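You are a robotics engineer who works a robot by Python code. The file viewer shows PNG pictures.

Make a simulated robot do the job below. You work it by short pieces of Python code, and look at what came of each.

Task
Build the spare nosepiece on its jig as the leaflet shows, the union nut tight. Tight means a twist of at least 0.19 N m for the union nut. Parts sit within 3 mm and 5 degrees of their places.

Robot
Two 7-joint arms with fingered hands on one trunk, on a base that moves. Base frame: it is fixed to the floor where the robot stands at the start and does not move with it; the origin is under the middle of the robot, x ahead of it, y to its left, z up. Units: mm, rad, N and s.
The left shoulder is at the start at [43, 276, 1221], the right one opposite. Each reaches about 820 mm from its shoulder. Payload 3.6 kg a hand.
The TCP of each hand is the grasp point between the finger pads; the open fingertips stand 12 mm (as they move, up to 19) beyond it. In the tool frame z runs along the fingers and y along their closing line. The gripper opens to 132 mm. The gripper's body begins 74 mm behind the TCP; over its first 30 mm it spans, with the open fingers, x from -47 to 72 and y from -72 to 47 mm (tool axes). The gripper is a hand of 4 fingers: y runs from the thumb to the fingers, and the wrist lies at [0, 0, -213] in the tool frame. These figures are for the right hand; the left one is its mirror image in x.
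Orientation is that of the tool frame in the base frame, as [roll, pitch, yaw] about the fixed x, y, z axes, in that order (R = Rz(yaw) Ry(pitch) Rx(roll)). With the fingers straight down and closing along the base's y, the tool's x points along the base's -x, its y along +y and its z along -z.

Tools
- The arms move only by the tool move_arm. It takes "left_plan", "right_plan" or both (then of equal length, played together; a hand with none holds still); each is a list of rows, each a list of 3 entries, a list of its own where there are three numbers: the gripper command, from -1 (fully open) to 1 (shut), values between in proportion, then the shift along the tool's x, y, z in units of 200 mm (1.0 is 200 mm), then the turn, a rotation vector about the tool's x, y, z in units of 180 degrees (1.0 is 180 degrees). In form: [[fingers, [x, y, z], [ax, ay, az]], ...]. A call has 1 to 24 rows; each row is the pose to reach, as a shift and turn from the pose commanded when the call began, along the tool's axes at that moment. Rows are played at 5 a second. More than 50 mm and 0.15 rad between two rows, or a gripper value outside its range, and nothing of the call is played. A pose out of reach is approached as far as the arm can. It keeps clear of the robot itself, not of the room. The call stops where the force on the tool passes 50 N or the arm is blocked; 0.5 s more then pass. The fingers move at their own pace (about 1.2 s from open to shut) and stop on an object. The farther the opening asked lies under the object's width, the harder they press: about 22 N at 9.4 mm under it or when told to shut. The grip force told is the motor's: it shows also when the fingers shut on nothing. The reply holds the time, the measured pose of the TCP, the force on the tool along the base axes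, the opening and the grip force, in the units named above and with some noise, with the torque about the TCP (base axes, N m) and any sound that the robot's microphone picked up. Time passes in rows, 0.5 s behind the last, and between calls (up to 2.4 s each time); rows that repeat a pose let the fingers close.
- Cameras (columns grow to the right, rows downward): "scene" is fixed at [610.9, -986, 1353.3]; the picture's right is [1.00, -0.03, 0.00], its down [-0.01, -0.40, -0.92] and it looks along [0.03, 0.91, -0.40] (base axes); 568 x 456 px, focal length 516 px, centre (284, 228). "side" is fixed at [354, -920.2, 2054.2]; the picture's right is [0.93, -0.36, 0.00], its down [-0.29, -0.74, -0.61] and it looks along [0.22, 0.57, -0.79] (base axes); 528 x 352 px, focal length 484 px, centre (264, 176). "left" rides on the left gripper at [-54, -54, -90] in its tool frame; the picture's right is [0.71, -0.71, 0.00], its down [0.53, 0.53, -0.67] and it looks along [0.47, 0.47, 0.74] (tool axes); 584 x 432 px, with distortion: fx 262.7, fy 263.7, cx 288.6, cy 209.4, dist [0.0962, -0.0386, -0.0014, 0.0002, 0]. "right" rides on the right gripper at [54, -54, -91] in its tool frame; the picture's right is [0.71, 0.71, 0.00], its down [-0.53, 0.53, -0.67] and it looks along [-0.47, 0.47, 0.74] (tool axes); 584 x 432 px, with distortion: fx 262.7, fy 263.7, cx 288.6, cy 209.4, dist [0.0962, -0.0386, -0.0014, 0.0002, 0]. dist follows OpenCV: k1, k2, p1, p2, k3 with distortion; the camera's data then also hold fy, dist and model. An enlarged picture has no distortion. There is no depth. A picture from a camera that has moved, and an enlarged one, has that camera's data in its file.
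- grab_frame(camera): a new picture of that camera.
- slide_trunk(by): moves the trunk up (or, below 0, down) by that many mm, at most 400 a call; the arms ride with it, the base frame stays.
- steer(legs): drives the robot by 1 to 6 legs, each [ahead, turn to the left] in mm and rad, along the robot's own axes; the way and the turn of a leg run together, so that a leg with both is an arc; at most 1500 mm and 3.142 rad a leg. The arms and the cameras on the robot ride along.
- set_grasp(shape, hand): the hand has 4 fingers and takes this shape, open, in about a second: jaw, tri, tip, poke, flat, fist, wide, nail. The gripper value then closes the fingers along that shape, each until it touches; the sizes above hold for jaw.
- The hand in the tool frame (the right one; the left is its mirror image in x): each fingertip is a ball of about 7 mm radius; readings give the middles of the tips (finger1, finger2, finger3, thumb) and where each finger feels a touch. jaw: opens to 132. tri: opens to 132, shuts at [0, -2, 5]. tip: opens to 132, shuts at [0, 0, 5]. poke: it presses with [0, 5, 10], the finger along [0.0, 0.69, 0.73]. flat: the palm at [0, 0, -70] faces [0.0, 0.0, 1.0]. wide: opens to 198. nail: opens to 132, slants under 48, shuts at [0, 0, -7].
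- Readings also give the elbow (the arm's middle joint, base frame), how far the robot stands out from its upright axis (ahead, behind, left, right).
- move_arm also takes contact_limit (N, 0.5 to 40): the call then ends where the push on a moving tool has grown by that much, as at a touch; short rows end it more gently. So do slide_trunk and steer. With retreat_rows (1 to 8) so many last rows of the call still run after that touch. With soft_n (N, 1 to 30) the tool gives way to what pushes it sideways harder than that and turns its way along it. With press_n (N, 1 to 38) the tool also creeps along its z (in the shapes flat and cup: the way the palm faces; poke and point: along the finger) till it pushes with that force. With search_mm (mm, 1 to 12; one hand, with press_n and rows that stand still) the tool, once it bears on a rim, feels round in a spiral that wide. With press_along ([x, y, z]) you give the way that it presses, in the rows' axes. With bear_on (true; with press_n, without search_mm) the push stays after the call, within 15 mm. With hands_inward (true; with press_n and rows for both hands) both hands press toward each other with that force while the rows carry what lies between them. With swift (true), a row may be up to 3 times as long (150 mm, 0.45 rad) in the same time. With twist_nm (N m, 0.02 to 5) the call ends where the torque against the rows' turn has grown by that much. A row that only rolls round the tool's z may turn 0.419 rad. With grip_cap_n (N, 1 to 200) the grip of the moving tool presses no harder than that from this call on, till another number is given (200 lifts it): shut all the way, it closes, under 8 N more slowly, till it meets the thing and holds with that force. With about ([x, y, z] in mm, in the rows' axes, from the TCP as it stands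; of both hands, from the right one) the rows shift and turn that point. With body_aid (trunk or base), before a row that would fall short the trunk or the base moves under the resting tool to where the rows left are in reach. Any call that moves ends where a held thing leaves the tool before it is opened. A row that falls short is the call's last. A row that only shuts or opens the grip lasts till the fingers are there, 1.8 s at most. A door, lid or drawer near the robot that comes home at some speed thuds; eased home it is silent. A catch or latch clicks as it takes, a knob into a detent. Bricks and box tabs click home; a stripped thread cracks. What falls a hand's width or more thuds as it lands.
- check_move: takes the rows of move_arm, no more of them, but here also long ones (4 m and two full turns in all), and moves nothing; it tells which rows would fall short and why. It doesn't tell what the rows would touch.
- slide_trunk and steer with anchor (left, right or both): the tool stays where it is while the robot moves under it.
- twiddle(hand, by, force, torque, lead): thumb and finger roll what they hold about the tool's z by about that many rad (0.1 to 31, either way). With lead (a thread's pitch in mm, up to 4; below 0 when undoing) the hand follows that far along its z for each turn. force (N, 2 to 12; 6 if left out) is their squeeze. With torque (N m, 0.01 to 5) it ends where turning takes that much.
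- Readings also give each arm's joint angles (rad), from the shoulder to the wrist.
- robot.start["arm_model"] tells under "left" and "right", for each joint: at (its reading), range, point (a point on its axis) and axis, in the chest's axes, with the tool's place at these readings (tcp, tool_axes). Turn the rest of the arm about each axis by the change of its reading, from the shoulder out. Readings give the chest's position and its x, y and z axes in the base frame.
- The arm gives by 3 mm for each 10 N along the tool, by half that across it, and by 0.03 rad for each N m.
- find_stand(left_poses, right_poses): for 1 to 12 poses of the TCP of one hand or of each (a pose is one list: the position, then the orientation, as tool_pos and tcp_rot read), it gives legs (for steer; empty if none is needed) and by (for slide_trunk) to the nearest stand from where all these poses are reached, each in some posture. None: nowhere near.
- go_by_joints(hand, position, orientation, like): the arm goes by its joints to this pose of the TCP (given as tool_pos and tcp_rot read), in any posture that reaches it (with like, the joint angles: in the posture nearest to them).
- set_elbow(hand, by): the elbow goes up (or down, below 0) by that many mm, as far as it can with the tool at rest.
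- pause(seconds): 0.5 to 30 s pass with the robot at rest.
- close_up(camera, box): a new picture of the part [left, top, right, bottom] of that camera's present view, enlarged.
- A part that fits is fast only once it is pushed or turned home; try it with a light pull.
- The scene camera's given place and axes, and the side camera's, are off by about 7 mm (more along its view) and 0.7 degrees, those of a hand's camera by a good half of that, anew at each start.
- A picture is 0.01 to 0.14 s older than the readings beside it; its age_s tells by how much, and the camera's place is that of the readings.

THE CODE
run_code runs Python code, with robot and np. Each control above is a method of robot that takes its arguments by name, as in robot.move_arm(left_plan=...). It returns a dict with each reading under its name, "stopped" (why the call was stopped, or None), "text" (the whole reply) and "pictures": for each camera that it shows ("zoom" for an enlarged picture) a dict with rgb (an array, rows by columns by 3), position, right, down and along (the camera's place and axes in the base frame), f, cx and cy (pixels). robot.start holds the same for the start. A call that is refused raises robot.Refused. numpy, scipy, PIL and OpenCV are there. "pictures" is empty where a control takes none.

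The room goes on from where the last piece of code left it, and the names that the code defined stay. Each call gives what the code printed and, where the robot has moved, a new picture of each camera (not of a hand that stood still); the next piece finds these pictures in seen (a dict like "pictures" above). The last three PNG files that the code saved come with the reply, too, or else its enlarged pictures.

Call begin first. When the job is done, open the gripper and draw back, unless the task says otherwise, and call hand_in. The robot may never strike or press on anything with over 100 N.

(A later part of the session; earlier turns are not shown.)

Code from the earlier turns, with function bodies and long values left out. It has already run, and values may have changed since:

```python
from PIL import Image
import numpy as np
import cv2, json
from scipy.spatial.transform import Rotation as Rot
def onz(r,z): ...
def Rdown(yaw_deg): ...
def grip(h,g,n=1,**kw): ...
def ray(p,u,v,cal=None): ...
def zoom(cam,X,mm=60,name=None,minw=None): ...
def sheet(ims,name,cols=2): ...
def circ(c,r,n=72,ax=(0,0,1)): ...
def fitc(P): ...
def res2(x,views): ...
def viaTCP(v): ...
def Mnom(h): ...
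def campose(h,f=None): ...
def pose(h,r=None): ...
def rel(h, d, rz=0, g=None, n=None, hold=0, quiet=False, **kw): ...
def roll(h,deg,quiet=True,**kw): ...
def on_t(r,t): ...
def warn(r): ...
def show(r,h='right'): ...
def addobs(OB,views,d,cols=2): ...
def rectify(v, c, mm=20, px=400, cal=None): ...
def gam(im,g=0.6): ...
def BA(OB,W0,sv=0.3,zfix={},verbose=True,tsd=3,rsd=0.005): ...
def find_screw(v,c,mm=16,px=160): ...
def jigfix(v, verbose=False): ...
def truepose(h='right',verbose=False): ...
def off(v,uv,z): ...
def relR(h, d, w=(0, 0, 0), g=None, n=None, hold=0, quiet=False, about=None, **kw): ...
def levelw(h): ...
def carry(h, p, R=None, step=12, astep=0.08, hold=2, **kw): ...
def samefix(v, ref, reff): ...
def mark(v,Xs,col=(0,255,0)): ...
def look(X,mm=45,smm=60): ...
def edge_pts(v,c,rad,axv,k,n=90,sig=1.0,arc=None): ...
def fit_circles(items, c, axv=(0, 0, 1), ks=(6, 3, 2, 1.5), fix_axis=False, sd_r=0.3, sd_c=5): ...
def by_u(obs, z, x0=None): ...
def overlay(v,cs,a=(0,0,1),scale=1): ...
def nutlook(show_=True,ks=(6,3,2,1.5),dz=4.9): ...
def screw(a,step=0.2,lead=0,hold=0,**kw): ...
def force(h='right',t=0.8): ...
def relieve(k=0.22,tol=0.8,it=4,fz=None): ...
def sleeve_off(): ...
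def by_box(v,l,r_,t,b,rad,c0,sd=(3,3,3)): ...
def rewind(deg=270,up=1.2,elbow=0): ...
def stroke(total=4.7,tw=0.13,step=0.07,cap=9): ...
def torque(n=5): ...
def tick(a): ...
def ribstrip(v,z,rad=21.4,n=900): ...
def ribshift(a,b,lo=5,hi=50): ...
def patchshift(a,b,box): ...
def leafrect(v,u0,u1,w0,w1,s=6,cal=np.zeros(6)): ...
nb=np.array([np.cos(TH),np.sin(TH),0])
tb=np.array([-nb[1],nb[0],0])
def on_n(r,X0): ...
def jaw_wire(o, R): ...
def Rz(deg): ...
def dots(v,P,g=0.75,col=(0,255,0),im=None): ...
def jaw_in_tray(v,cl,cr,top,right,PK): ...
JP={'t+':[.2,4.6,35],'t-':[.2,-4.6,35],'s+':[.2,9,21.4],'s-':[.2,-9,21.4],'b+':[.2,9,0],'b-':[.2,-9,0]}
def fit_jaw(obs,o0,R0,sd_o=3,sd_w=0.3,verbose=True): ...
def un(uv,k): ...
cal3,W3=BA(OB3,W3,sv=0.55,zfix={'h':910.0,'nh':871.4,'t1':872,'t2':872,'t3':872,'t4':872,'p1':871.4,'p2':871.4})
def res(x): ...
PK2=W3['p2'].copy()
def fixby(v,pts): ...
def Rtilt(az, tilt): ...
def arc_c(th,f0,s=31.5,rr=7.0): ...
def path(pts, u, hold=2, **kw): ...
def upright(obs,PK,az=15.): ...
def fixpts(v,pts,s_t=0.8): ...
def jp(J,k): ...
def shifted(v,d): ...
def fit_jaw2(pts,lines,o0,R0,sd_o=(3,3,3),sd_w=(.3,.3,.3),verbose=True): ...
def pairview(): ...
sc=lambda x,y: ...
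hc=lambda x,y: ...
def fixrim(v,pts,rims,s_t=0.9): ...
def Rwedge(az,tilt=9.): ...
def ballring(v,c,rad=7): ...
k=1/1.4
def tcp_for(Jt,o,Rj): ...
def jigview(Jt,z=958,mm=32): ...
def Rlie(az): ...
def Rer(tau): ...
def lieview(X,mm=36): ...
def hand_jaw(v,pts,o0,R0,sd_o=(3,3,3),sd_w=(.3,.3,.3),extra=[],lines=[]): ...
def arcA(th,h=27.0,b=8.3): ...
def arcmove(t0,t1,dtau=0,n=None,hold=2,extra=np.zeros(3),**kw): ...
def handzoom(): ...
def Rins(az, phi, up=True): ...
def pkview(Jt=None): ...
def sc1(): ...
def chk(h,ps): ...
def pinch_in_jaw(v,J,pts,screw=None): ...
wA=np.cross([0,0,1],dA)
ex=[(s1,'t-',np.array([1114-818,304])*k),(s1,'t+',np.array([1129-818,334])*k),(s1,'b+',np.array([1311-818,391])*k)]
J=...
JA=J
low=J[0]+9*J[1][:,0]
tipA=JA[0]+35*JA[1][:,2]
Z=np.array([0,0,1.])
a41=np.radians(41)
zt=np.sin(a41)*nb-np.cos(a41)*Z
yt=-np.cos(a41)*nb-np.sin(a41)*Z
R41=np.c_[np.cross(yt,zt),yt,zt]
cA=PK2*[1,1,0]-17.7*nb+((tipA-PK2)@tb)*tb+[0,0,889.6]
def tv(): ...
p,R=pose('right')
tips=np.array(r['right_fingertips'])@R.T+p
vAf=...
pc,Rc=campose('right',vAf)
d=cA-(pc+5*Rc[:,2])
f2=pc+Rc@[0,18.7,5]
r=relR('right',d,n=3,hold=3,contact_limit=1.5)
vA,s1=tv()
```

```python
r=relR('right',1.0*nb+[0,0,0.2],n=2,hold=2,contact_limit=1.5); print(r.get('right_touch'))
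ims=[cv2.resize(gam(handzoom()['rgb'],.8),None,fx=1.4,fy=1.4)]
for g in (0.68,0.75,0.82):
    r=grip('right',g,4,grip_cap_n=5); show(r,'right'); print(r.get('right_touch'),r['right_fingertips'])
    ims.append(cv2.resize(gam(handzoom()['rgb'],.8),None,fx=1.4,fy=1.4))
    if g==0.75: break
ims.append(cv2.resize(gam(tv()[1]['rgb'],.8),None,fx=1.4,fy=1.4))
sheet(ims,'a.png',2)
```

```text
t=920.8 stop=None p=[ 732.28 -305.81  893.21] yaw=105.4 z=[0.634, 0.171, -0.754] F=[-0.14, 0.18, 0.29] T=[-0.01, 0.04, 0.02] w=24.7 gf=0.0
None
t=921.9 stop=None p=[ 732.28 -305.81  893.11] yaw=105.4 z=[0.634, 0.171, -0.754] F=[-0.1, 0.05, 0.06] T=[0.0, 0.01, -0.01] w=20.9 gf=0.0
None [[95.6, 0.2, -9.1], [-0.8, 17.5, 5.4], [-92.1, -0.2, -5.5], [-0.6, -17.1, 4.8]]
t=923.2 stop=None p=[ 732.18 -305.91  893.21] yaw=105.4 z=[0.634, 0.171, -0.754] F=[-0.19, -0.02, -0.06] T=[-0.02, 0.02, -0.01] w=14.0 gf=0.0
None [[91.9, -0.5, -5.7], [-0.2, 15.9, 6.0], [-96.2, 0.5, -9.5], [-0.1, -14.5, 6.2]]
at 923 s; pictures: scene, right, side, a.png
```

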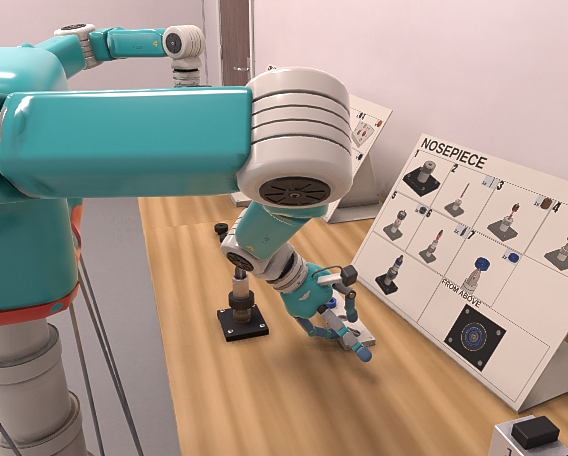

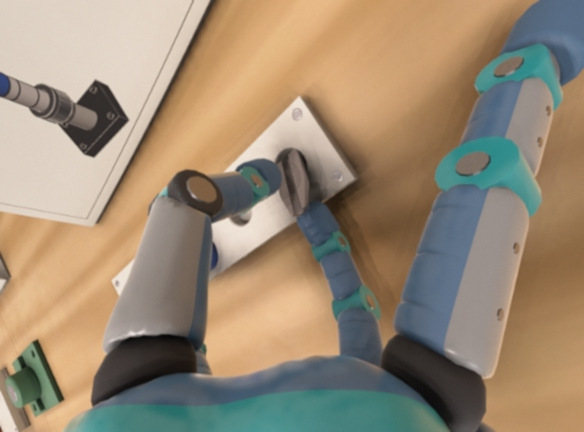

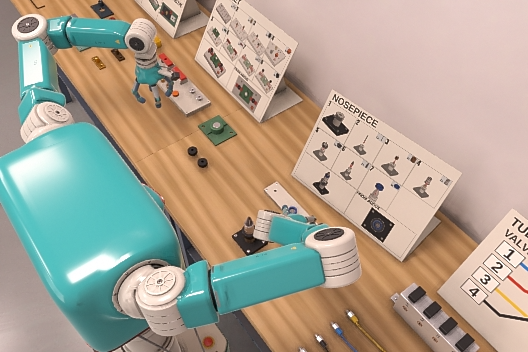

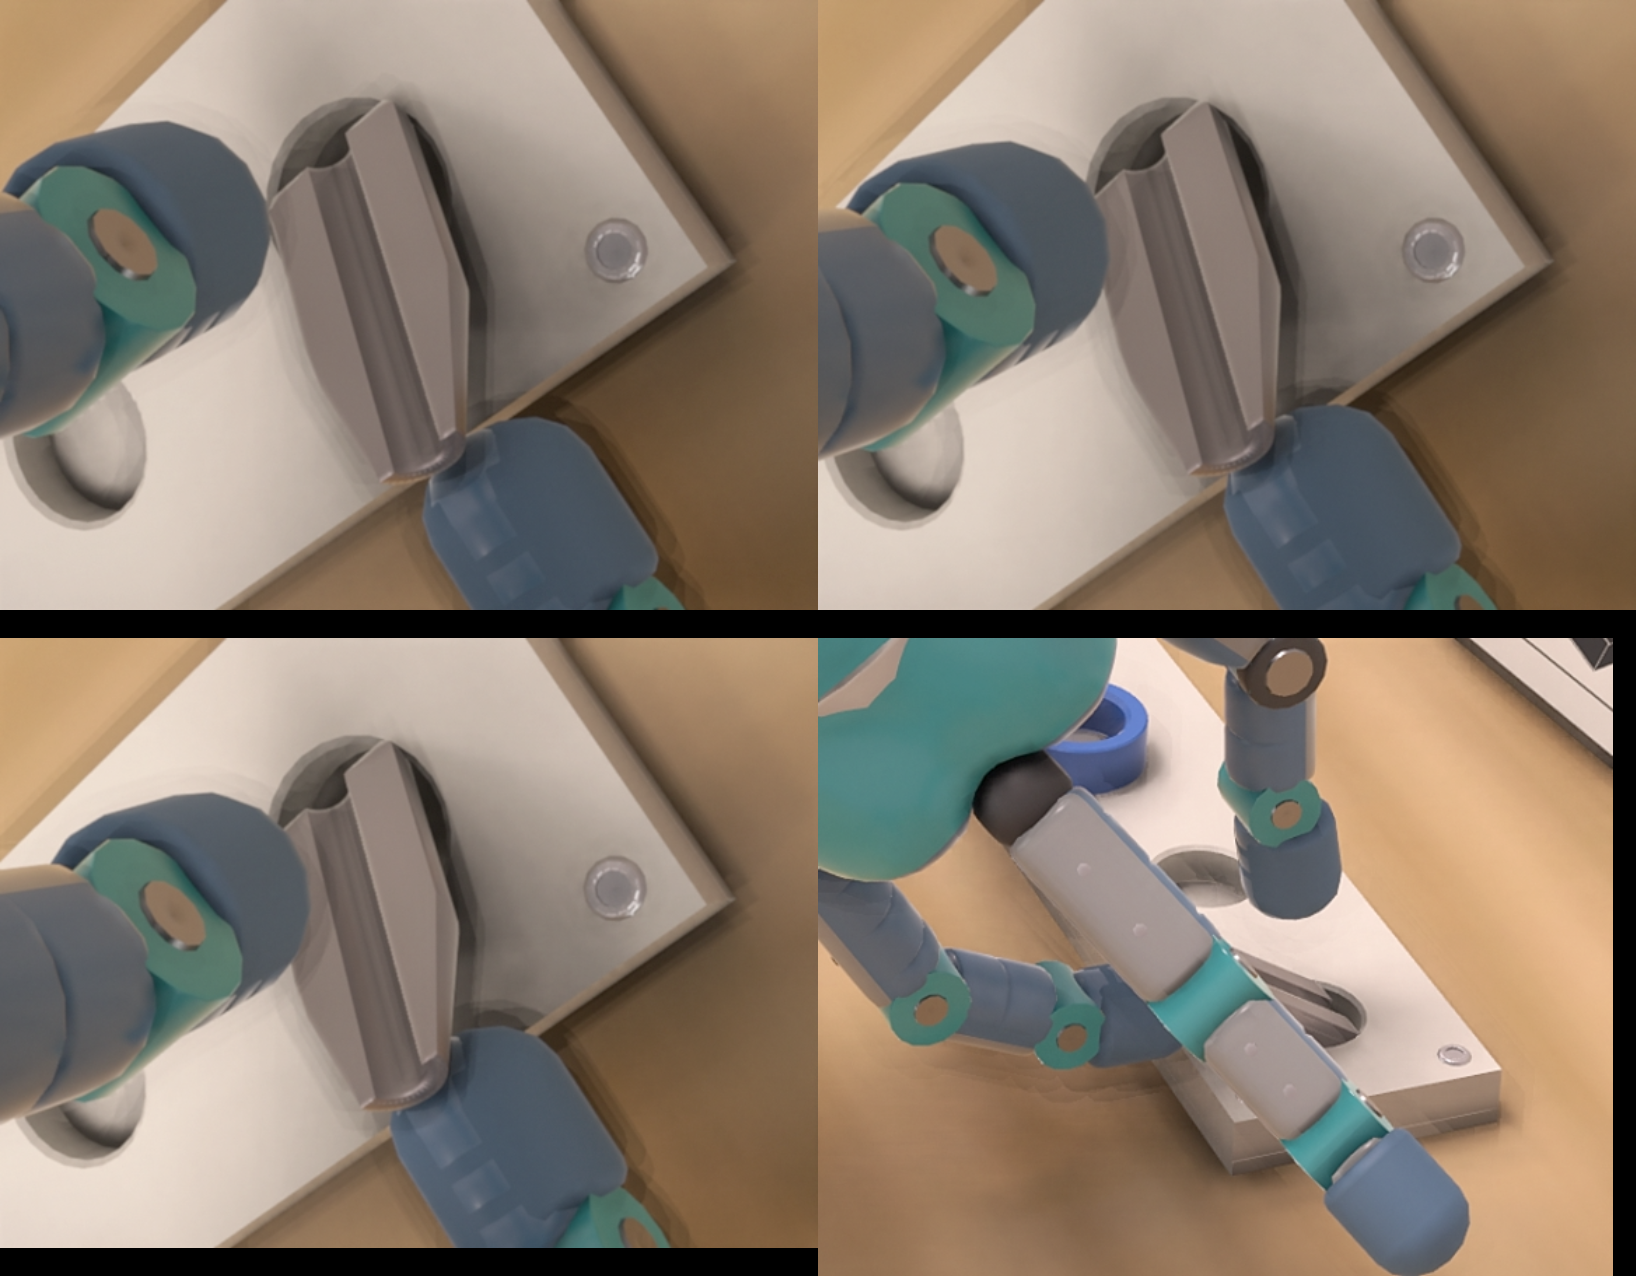

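```python
v1=handzoom()
v1f=fixpts(v1,[(W3['t3'],np.array([615,888-638])*k)])
J=hand_jaw(v1f,{'t-':(362,1108-638),'t+':(424,1063-638),'b+':(388,741-638),'s+':(434,910-638)},JA[0],JA[1],sd_o=(.7,.7,.7),sd_w=(.1,.1,.1))
pc,Rc=campose('right',v1f); print('tip in tool',Rc.T@(J[0]+35*J[1][:,2]-pc),'axes',(Rc.T@J[1]).round(2))
```

```text
shift [ 0.43 -0.    0.03] res [-0.03 -0.08]
foot [ 757.7 -301.1  872.2] incl 31.3 | pinch centre in jaw (back,side,h) [-3.2  0.1 28. ] closing line in jaw [ 0.95 -0.09  0.3 ]
tip in tool [-0.14  5.16 -0.71] axes [[ 0.11  0.99 -0.06]
 [ 0.95 -0.09  0.3 ]
 [ 0.29 -0.09 -0.95]]
at 923 s; pictures: 2554_zoom.png
```

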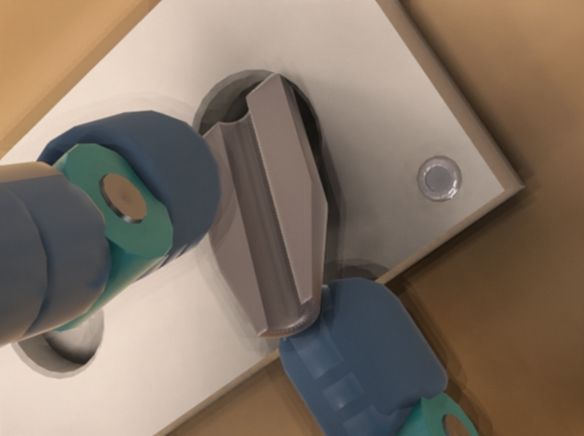

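```python
r=grip('right',0.84,4,grip_cap_n=6); ims=[cv2.resize(gam(handzoom()['rgb'],.8),None,fx=1.4,fy=1.4)]
r=grip('right',1.0,8,grip_cap_n=6); show(r,'right'); print(r.get('right_touch'),r['right_fingertips'])
ims.append(cv2.resize(gam(handzoom()['rgb'],.8),None,fx=1.4,fy=1.4))
r=relR('right',-4*nb+[0,0,9],n=6,hold=3); print(r.get('right_touch'),r['right_fingertips'])
ims.append(cv2.resize(gam(handzoom()['rgb'],.8),None,fx=1.4,fy=1.4))
ims.append(cv2.resize(gam(tv()[1]['rgb'],.8),None,fx=1.4,fy=1.4))
sheet(ims,'a.png',2)
```

```text
t=926.1 stop=None p=[ 732.26 -305.82  893.11] yaw=105.4 z=[0.634, 0.171, -0.754] F=[0.01, -0.06, -0.14] T=[-0.06, 0.0, 0.02] w=1.4 gf=6.0
[None, [0.0, 3.1, 5.8], None, [-0.2, -3.1, 5.0]] [[77.2, -0.1, 3.0], [0.2, 6.9, 4.8], [-80.4, 0.0, 2.4], [-0.6, -7.0, 4.5]]
t=928.0 stop=None p=[ 728.92 -306.7   902.77] yaw=105.5 z=[0.634, 0.173, -0.754] F=[-0.31, -0.02, -0.48] T=[-0.01, 0.01, -0.02] w=1.2 gf=5.8
[None, [0.2, 3.3, 6.3], None, [-0.3, -2.8, 4.7]] [[75.1, -0.2, 4.6], [0.2, 6.9, 4.8], [-80.4, 0.0, 2.4], [-0.6, -7.0, 4.5]]
at 928 s; pictures: scene, right, side, a.png
```

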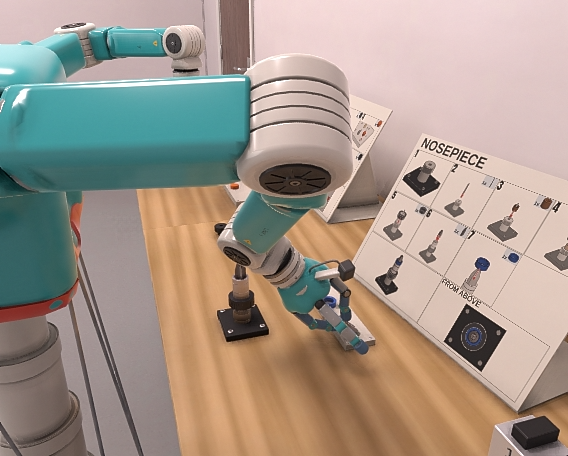

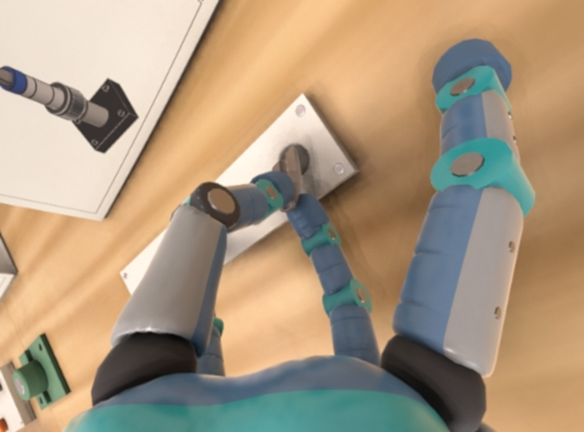

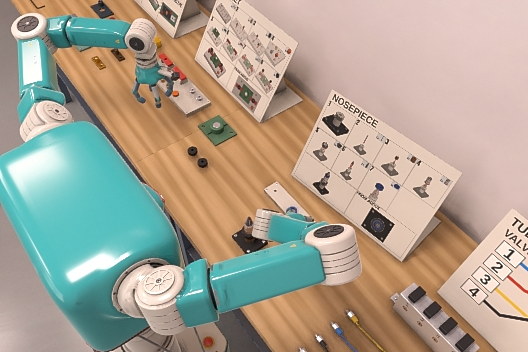

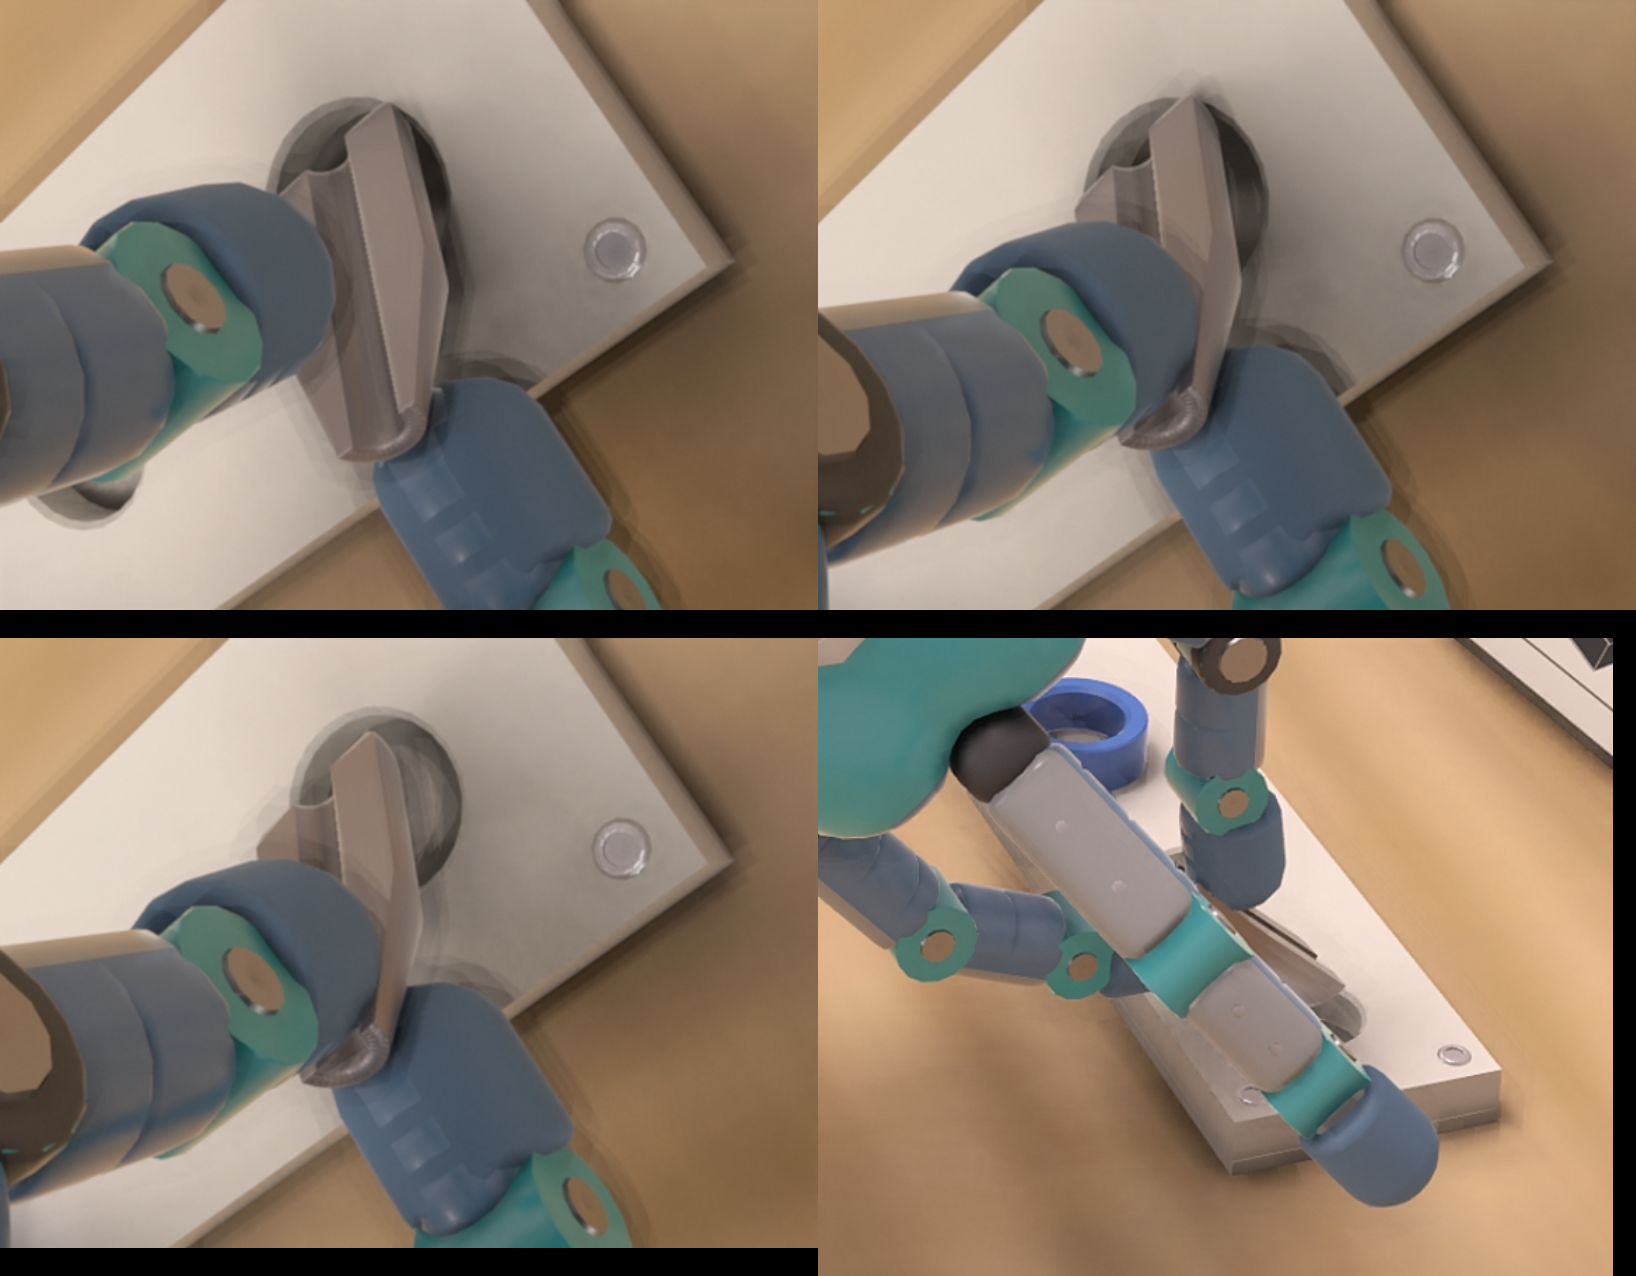

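```python
def Rwedge2(az,tilt=8.):
    # finger2 on the jaw's back, which faces az
    u=np.array([np.cos(np.radians(az)),np.sin(np.radians(az)),0]); t=np.cross([0,0,1],u)
    return Rot.from_rotvec(-t*np.radians(tilt)).as_matrix()@Rdown(az-90)
RU=Rwedge2(195.25,7); print(RU.round(2))
cU=PK2*[1,1,0]-3.2*nb+[0,0,871.4+8+29.5]
r=relR('right',[0,0,8],n=3)
r=carry('right',cU-5*RU[:,2],RU,step=8,astep=0.07); print(r.get('right_touch'),r['right_fingertips'],r['right_elbow'])
v1=handzoom(); s1=zoom('scene',PK2+[0,0,22],32)
sheet([cv2.resize(dots(v,np.vstack([circ(PK2*[1,1,0]+[0,0,871.4],10.2,24),[W3['t3']],[W3['t4']]])),None,fx=1.4,fy=1.4,interpolation=cv2.INTER_CUBIC) for v in (v1,s1)],'a.png',2)
```

```text
[[ 0.26 -0.96 -0.12]
 [-0.96 -0.26 -0.03]
 [-0.    0.12 -0.99]]
t=928.9 stop=None p=[ 728.46 -308.31  910.86] yaw=105.5 z=[0.634, 0.173, -0.754] F=[-0.6, -0.6, -0.2] T=[0.0, 0.01, -0.01] w=1.2 gf=6.3
t=933.0 stop=None p=[ 751.29 -303.68  913.45] yaw=105.3 z=[-0.118, -0.031, -0.993] F=[0.2, 0.01, -0.03] T=[0.01, 0.0, 0.0] w=0.9 gf=6.0
[None, [-0.8, 2.3, 5.9], None, [-0.4, -3.0, 5.2]] [[75.1, -0.2, 4.6], [0.3, 6.2, 5.0], [-80.4, 0.0, 2.4], [-0.6, -7.0, 4.5]] [634.7, -513.5, 1258.1]
at 933 s; pictures: scene, right, side, a.png
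```

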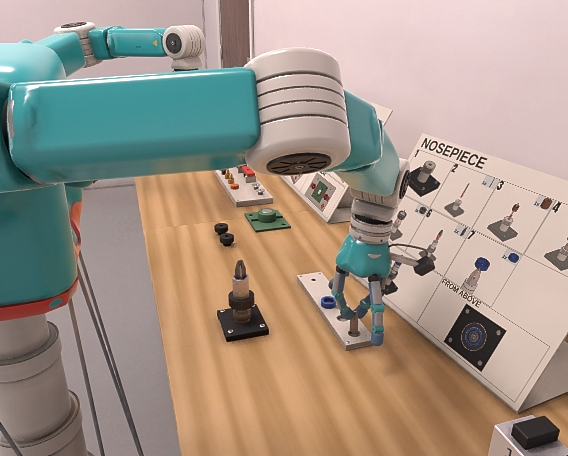

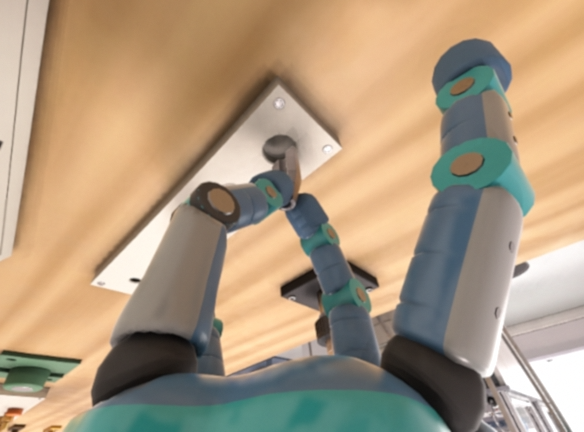

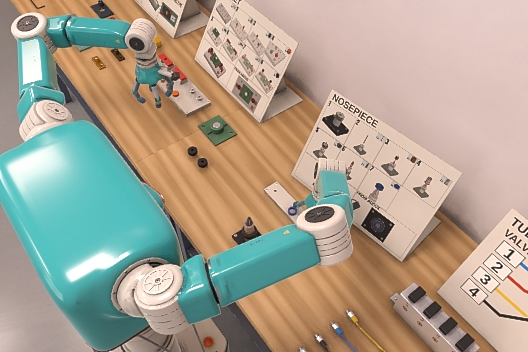

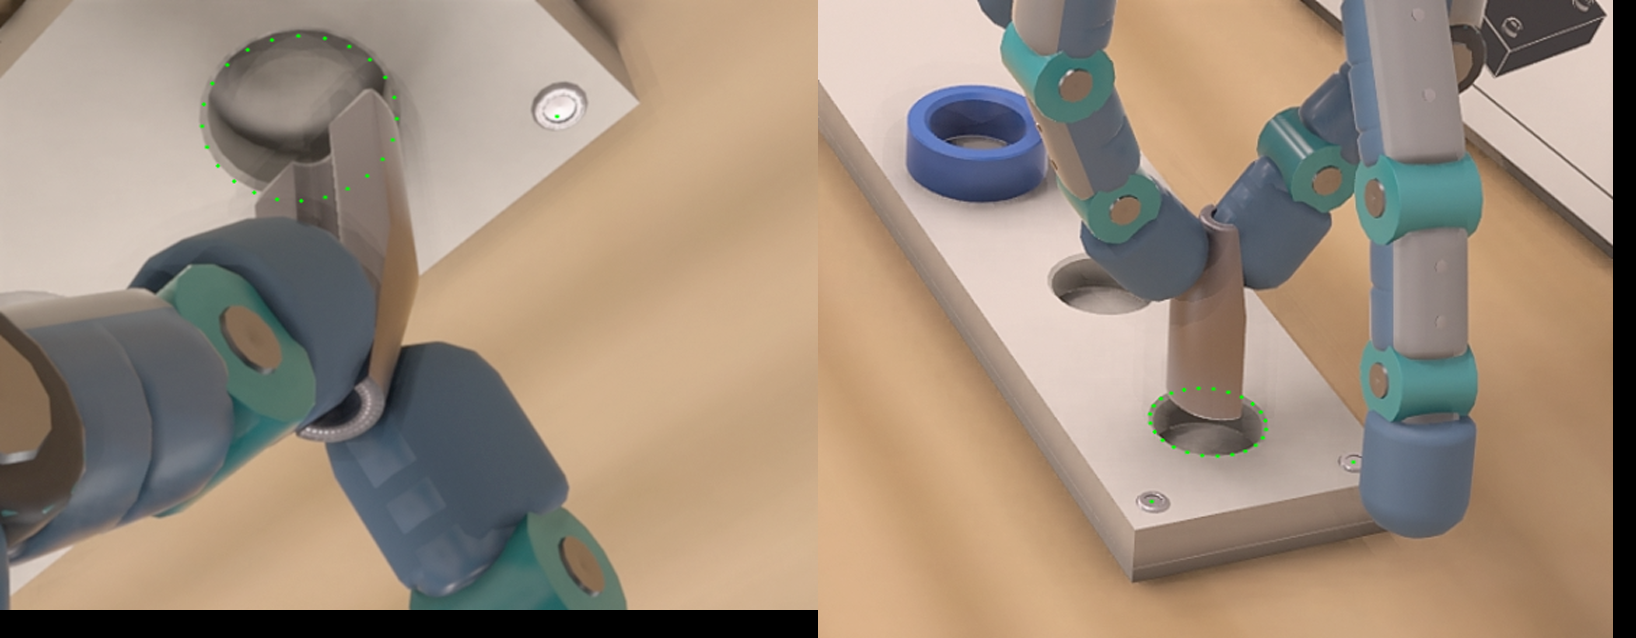

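```python
JP['g+']=[0.2,2.8,0]; JP['g-']=[0.2,-2.8,0]
v1f=fixrim(v1,[(W3['t3'],np.array([559,105])*k)],[(PK2*[1,1,0]+[0,0,871.4],10.2,(203*k,None,30*k,None))])
ex=[(s1,n,(np.array(u)-[818,0])*k) for n,u in {'b+':(1241,417),'s+':(1247,322),'t+':(1239,231),'t-':(1212,206)}.items()]
pc,Rc=campose('right',v1f)
J=hand_jaw(v1f,{'b+':(375,89),'g+':(331,128),'g-':(294,161),'t-':(297,433),'t+':(365,378)},pc+[3,0,-34],Rz(195),sd_o=(3,3,3),sd_w=(.1,.1,.2),extra=ex)
JAt=(Rc.T@(J[0]-pc),Rc.T@J[1]); print(JAt[0],JAt[1].round(3),'top',JAt[0]+35*JAt[1][:,2])
dd=J[0]-PK2; print('foot n,t',dd@nb,dd@tb,'tilt',np.degrees([J[1][:,2]@nb,J[1][:,2]@tb]),'az',np.degrees(np.arctan2(J[1][1,0],J[1][0,0]))%360)
sheet([cv2.resize(dots(v,jaw_wire(*J)),None,fx=1.4,fy=1.4) for v in (v1f,s1)],'a.png',2)
```

```text
shift [-0.43  0.46  0.53] res [-0.18  1.52  0.14 -1.23]
foot [ 753.6 -303.5  878.9] incl 88.2 | pinch centre in jaw (back,side,h) [ 3.  -0.3 30.1] closing line in jaw [ 0.99 -0.06  0.13]
[ 1.07 -6.8  34.49] [[ 0.06  1.   -0.03]
 [ 0.99 -0.06  0.13]
 [ 0.12 -0.04 -0.99]] top [-0.06 -2.39 -0.21]
foot n,t 0.5870913495229437 -1.4942931012348657 tilt [-0.25  1.79] az 198.96931706676622
at 933 s; pictures: a.png
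```

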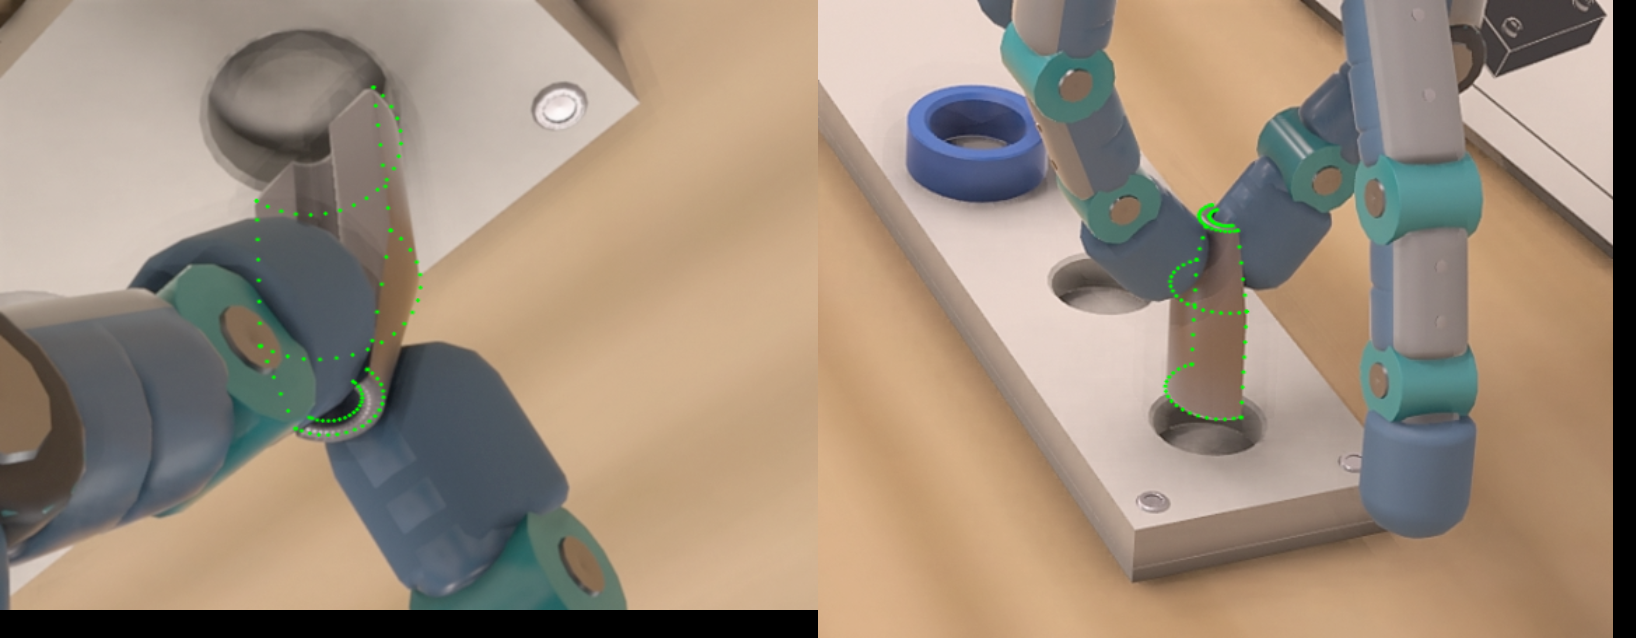

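```python
Rj=Rz(np.degrees(np.arctan2(J[1][1,0],J[1][0,0])))
pT,RT=tcp_for(JAt,PK2*[1,1,0]+0.8*nb+[0,0,875.5],Rj)
r=relR('right',pT-pc,w=Rot.from_matrix(RT@Rc.T).as_rotvec(),n=3,hold=2)
v1=handzoom(); s1=zoom('scene',PK2+[0,0,22],32)
sheet([cv2.resize(dots(v,np.vstack([[W3['t3']],[W3['t4']]])),None,fx=1.4,fy=1.4,interpolation=cv2.INTER_CUBIC) for v in (v1,s1)],'a.png',2); im0=cv2.imread('a.png')
r=relR('right',[0,0,-8.5],n=7,hold=3,contact_limit=1.5); print(r.get('right_touch'))
v1=handzoom(); s1=zoom('scene',PK2+[0,0,22],32)
sheet([cv2.resize(dots(v,np.vstack([[W3['t3']],[W3['t4']]])),None,fx=1.4,fy=1.4,interpolation=cv2.INTER_CUBIC) for v in (v1,s1)],'a.png',2); cv2.imwrite('a.png',np.vstack([im0,cv2.imread('a.png')]))
```

```text
t=934.1 stop=None p=[ 750.96 -301.52  909.58] yaw=105.5 z=[-0.129, -0.0, -0.992] F=[0.11, 0.16, 0.03] T=[0.0, 0.02, -0.04] w=0.9 gf=6.1
t=936.3 stop=None p=[ 748.69 -301.83  901.26] yaw=105.5 z=[-0.128, -0.0, -0.992] F=[0.1, -0.26, -0.06] T=[0.01, 0.0, -0.05] w=0.9 gf=5.8
[None, [-0.5, 1.6, 6.1], None, [-1.1, -2.8, 5.7]]
at 936 s; pictures: scene, right, side, a.png
```

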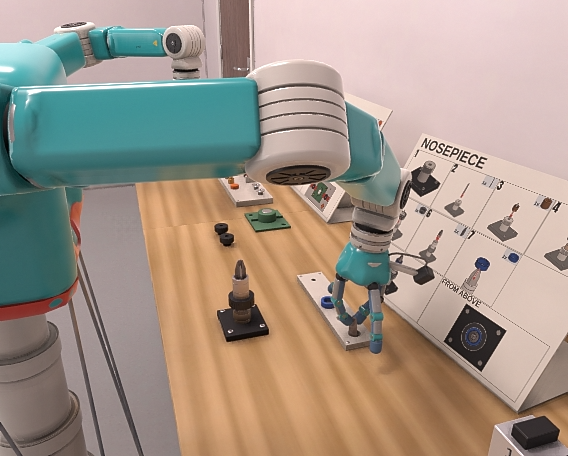

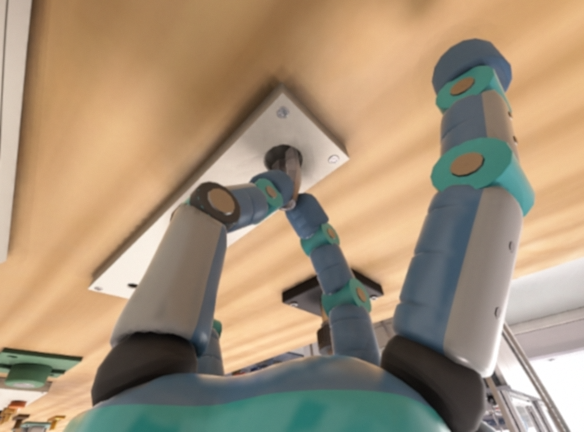

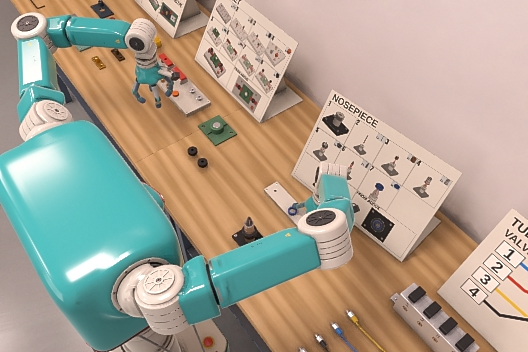

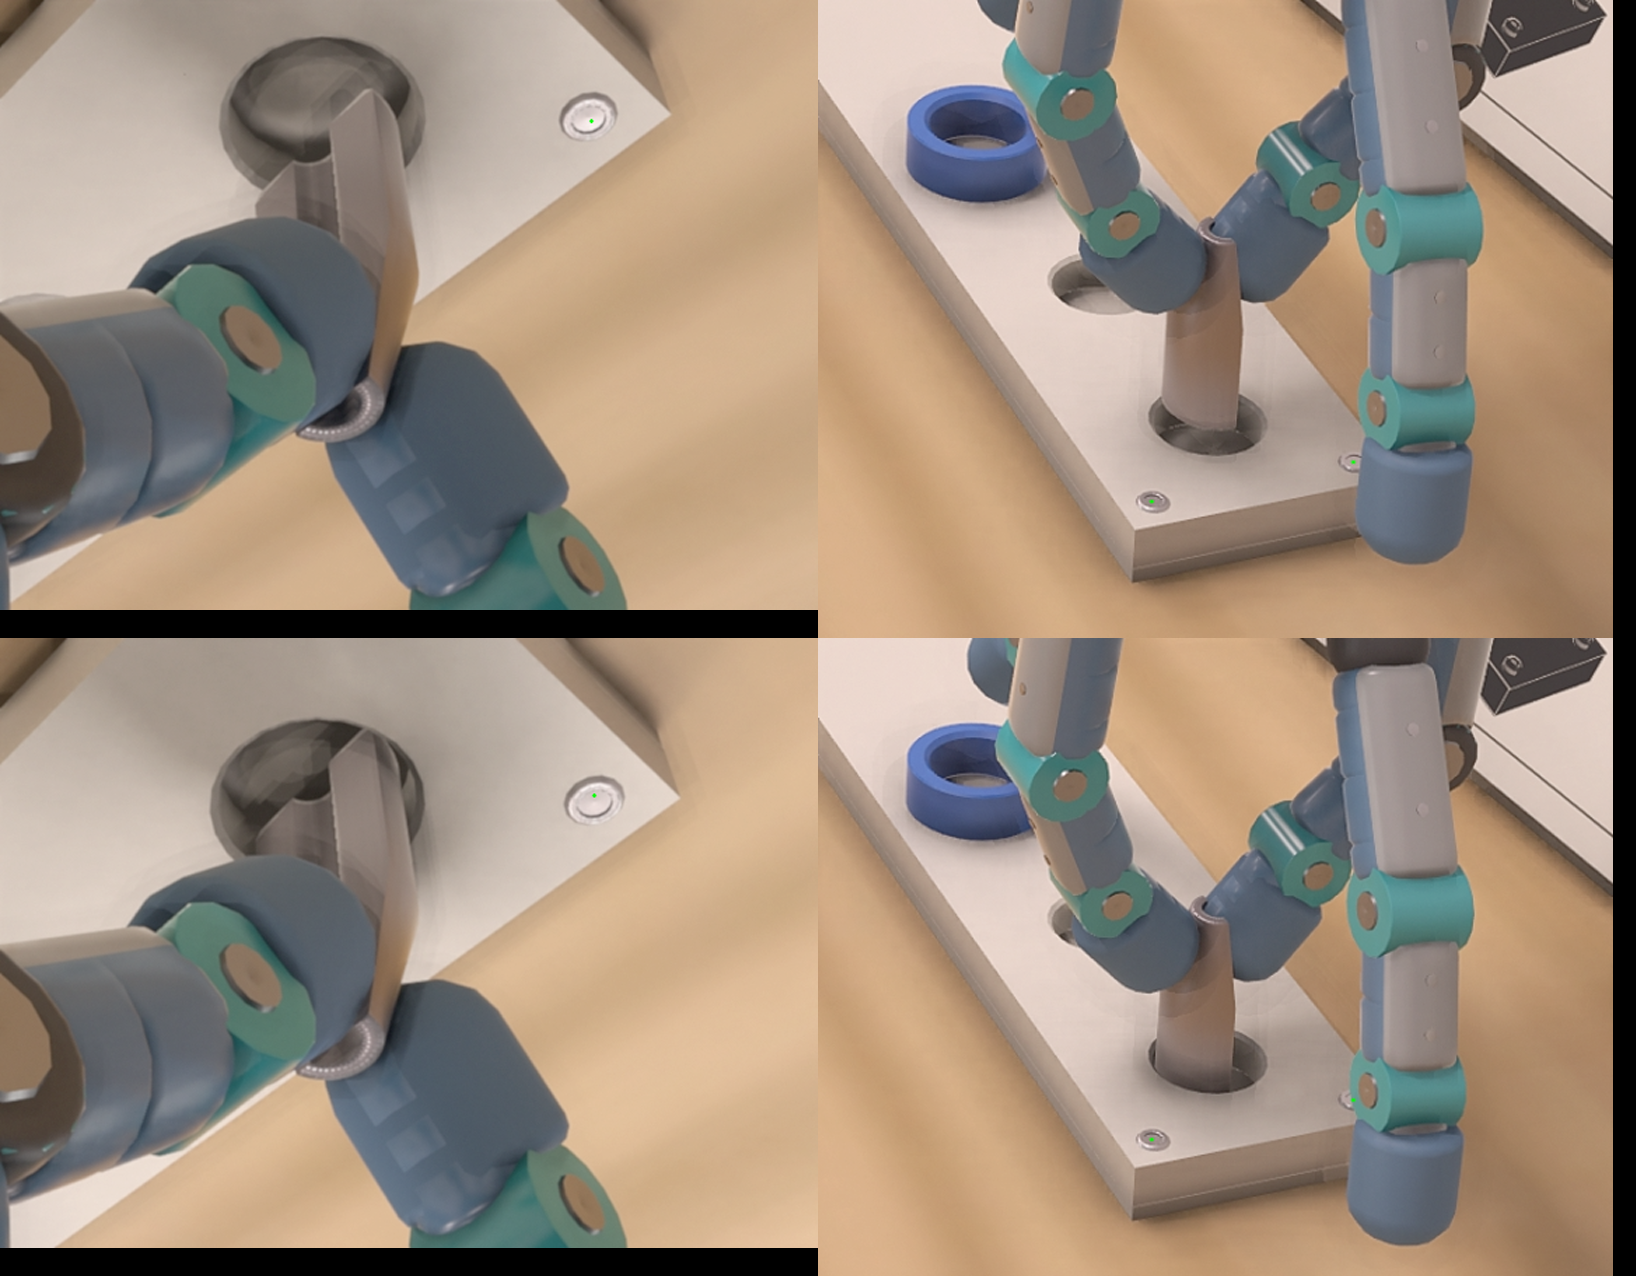

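```python
for i in range(5):
    r=relR('right',[0,0,-0.7],n=1,hold=4)
    if r['right_mean force'][2]>0.5: break
def both():
    v1=handzoom(); s1=zoom('scene',PK2+[0,0,22],32)
    return v1,s1,np.hstack([cv2.resize(gam(v['rgb'],.8)[:436],None,fx=1.4,fy=1.4,interpolation=cv2.INTER_CUBIC) for v in (v1,s1)])
v0,s0,im0=both()
r=grip('right',0.84,4); show(r,'right'); print(r.get('right_touch'),r['right_fingertips'])
v1,s1,im1=both()
Image.fromarray(np.vstack([im0,im1])).save('a.png')
```

```text
t=937.4 stop=None p=[ 750.98 -302.47  900.75] yaw=105.5 z=[-0.128, -0.003, -0.992] F=[-0.11, 0.03, -0.29] T=[0.01, 0.02, 0.0] w=0.9 gf=6.0
t=938.5 stop=None p=[ 750.61 -300.94  899.68] yaw=105.4 z=[-0.128, -0.002, -0.992] F=[-0.12, 0.05, -0.03] T=[-0.01, 0.0, 0.02] w=0.9 gf=5.4
t=939.6 stop=None p=[ 750.61 -300.94  899.78] yaw=105.4 z=[-0.128, -0.002, -0.992] F=[0.02, 0.07, -0.35] T=[0.04, 0.03, -0.01] w=0.9 gf=6.1
t=940.7 stop=None p=[ 750.42 -300.64  899.17] yaw=105.4 z=[-0.128, -0.002, -0.992] F=[-0.03, -0.03, 0.77] T=[0.02, -0.01, -0.02] w=0.0 gf=5.8
t=942.6 stop=None p=[ 748.57 -301.05  899.32] yaw=105.6 z=[-0.128, -0.002, -0.992] F=[0.01, 0.06, 0.0] T=[-0.03, 0.03, -0.01] w=9.4 gf=0.1
None [[92.7, 0.5, -5.9], [0.0, 11.9, 5.9], [-90.6, -0.5, -5.0], [-0.3, -12.1, 5.7]]
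at 943 s; pictures: scene, right, side, a.png
```

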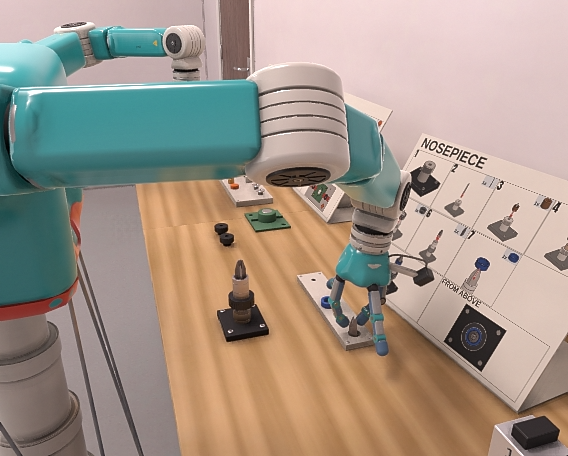

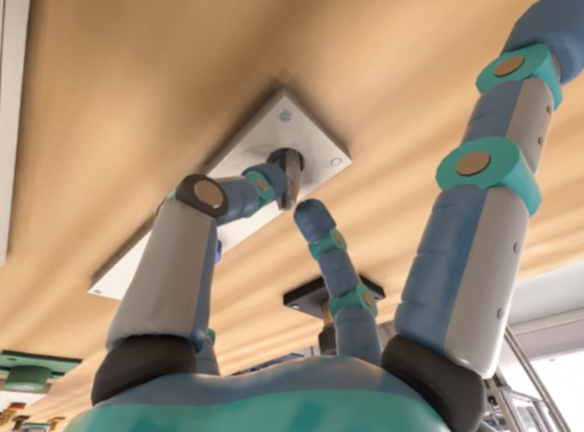

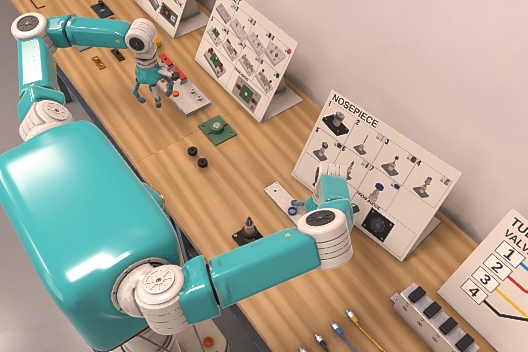

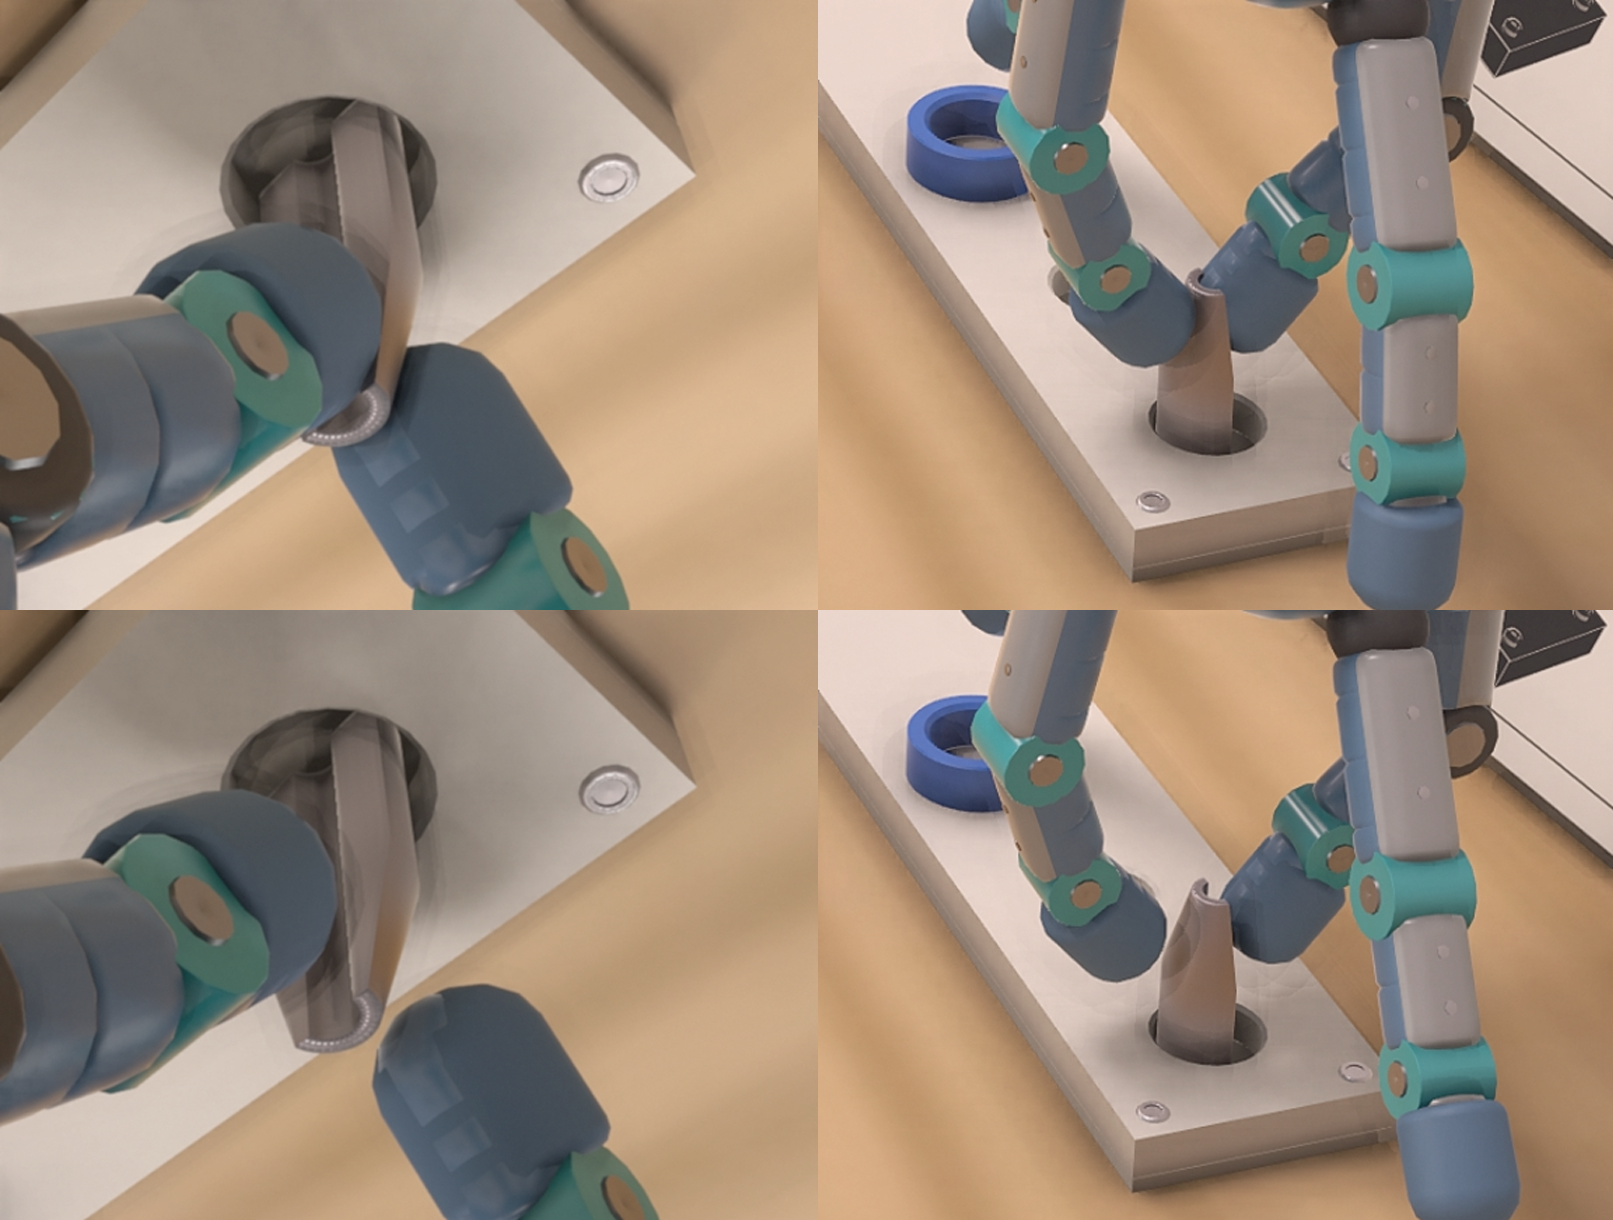

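```python
r=relR('right',[0,0,2.3],n=2,hold=2)
v0,s0,im0=both()
r=grip('right',1.0,8,grip_cap_n=6); show(r,'right'); print(r.get('right_touch'),r['right_fingertips'])
r=relR('right',[0,0,12],n=8,hold=3); print(r.get('right_touch'),r['right_fingertips'])
v1,s1,im1=both()
Image.fromarray(np.vstack([im0,im1])).save('a.png')
```

```text
t=943.9 stop=None p=[ 750.94 -301.62  900.47] yaw=105.5 z=[-0.125, -0.0, -0.992] F=[0.05, 0.11, -0.02] T=[0.0, 0.0, 0.01] w=9.4 gf=0.1
t=946.2 stop=None p=[ 750.93 -301.63  900.38] yaw=105.5 z=[-0.125, -0.0, -0.992] F=[0.11, 0.01, 0.17] T=[0.0, 0.01, 0.02] w=0.4 gf=6.1
[None, [0.5, 1.9, 6.1], None, [-0.1, -2.9, 6.5]] [[80.3, 0.2, 1.3], [-0.3, 7.2, 6.0], [-76.0, -0.4, 4.8], [0.0, -6.6, 5.5]]
t=948.6 stop=None p=[ 749.98 -302.06  912.56] yaw=105.5 z=[-0.127, -0.002, -0.992] F=[0.09, -0.01, -0.37] T=[-0.03, -0.01, -0.01] w=0.4 gf=6.3
[None, [0.0, 1.8, 6.0], None, [0.5, -2.9, 6.0]] [[75.9, 0.4, 4.4], [-0.3, 7.2, 6.0], [-74.5, 0.1, 3.0], [0.0, -6.6, 5.5]]
at 949 s; pictures: scene, right, side, a.png
```

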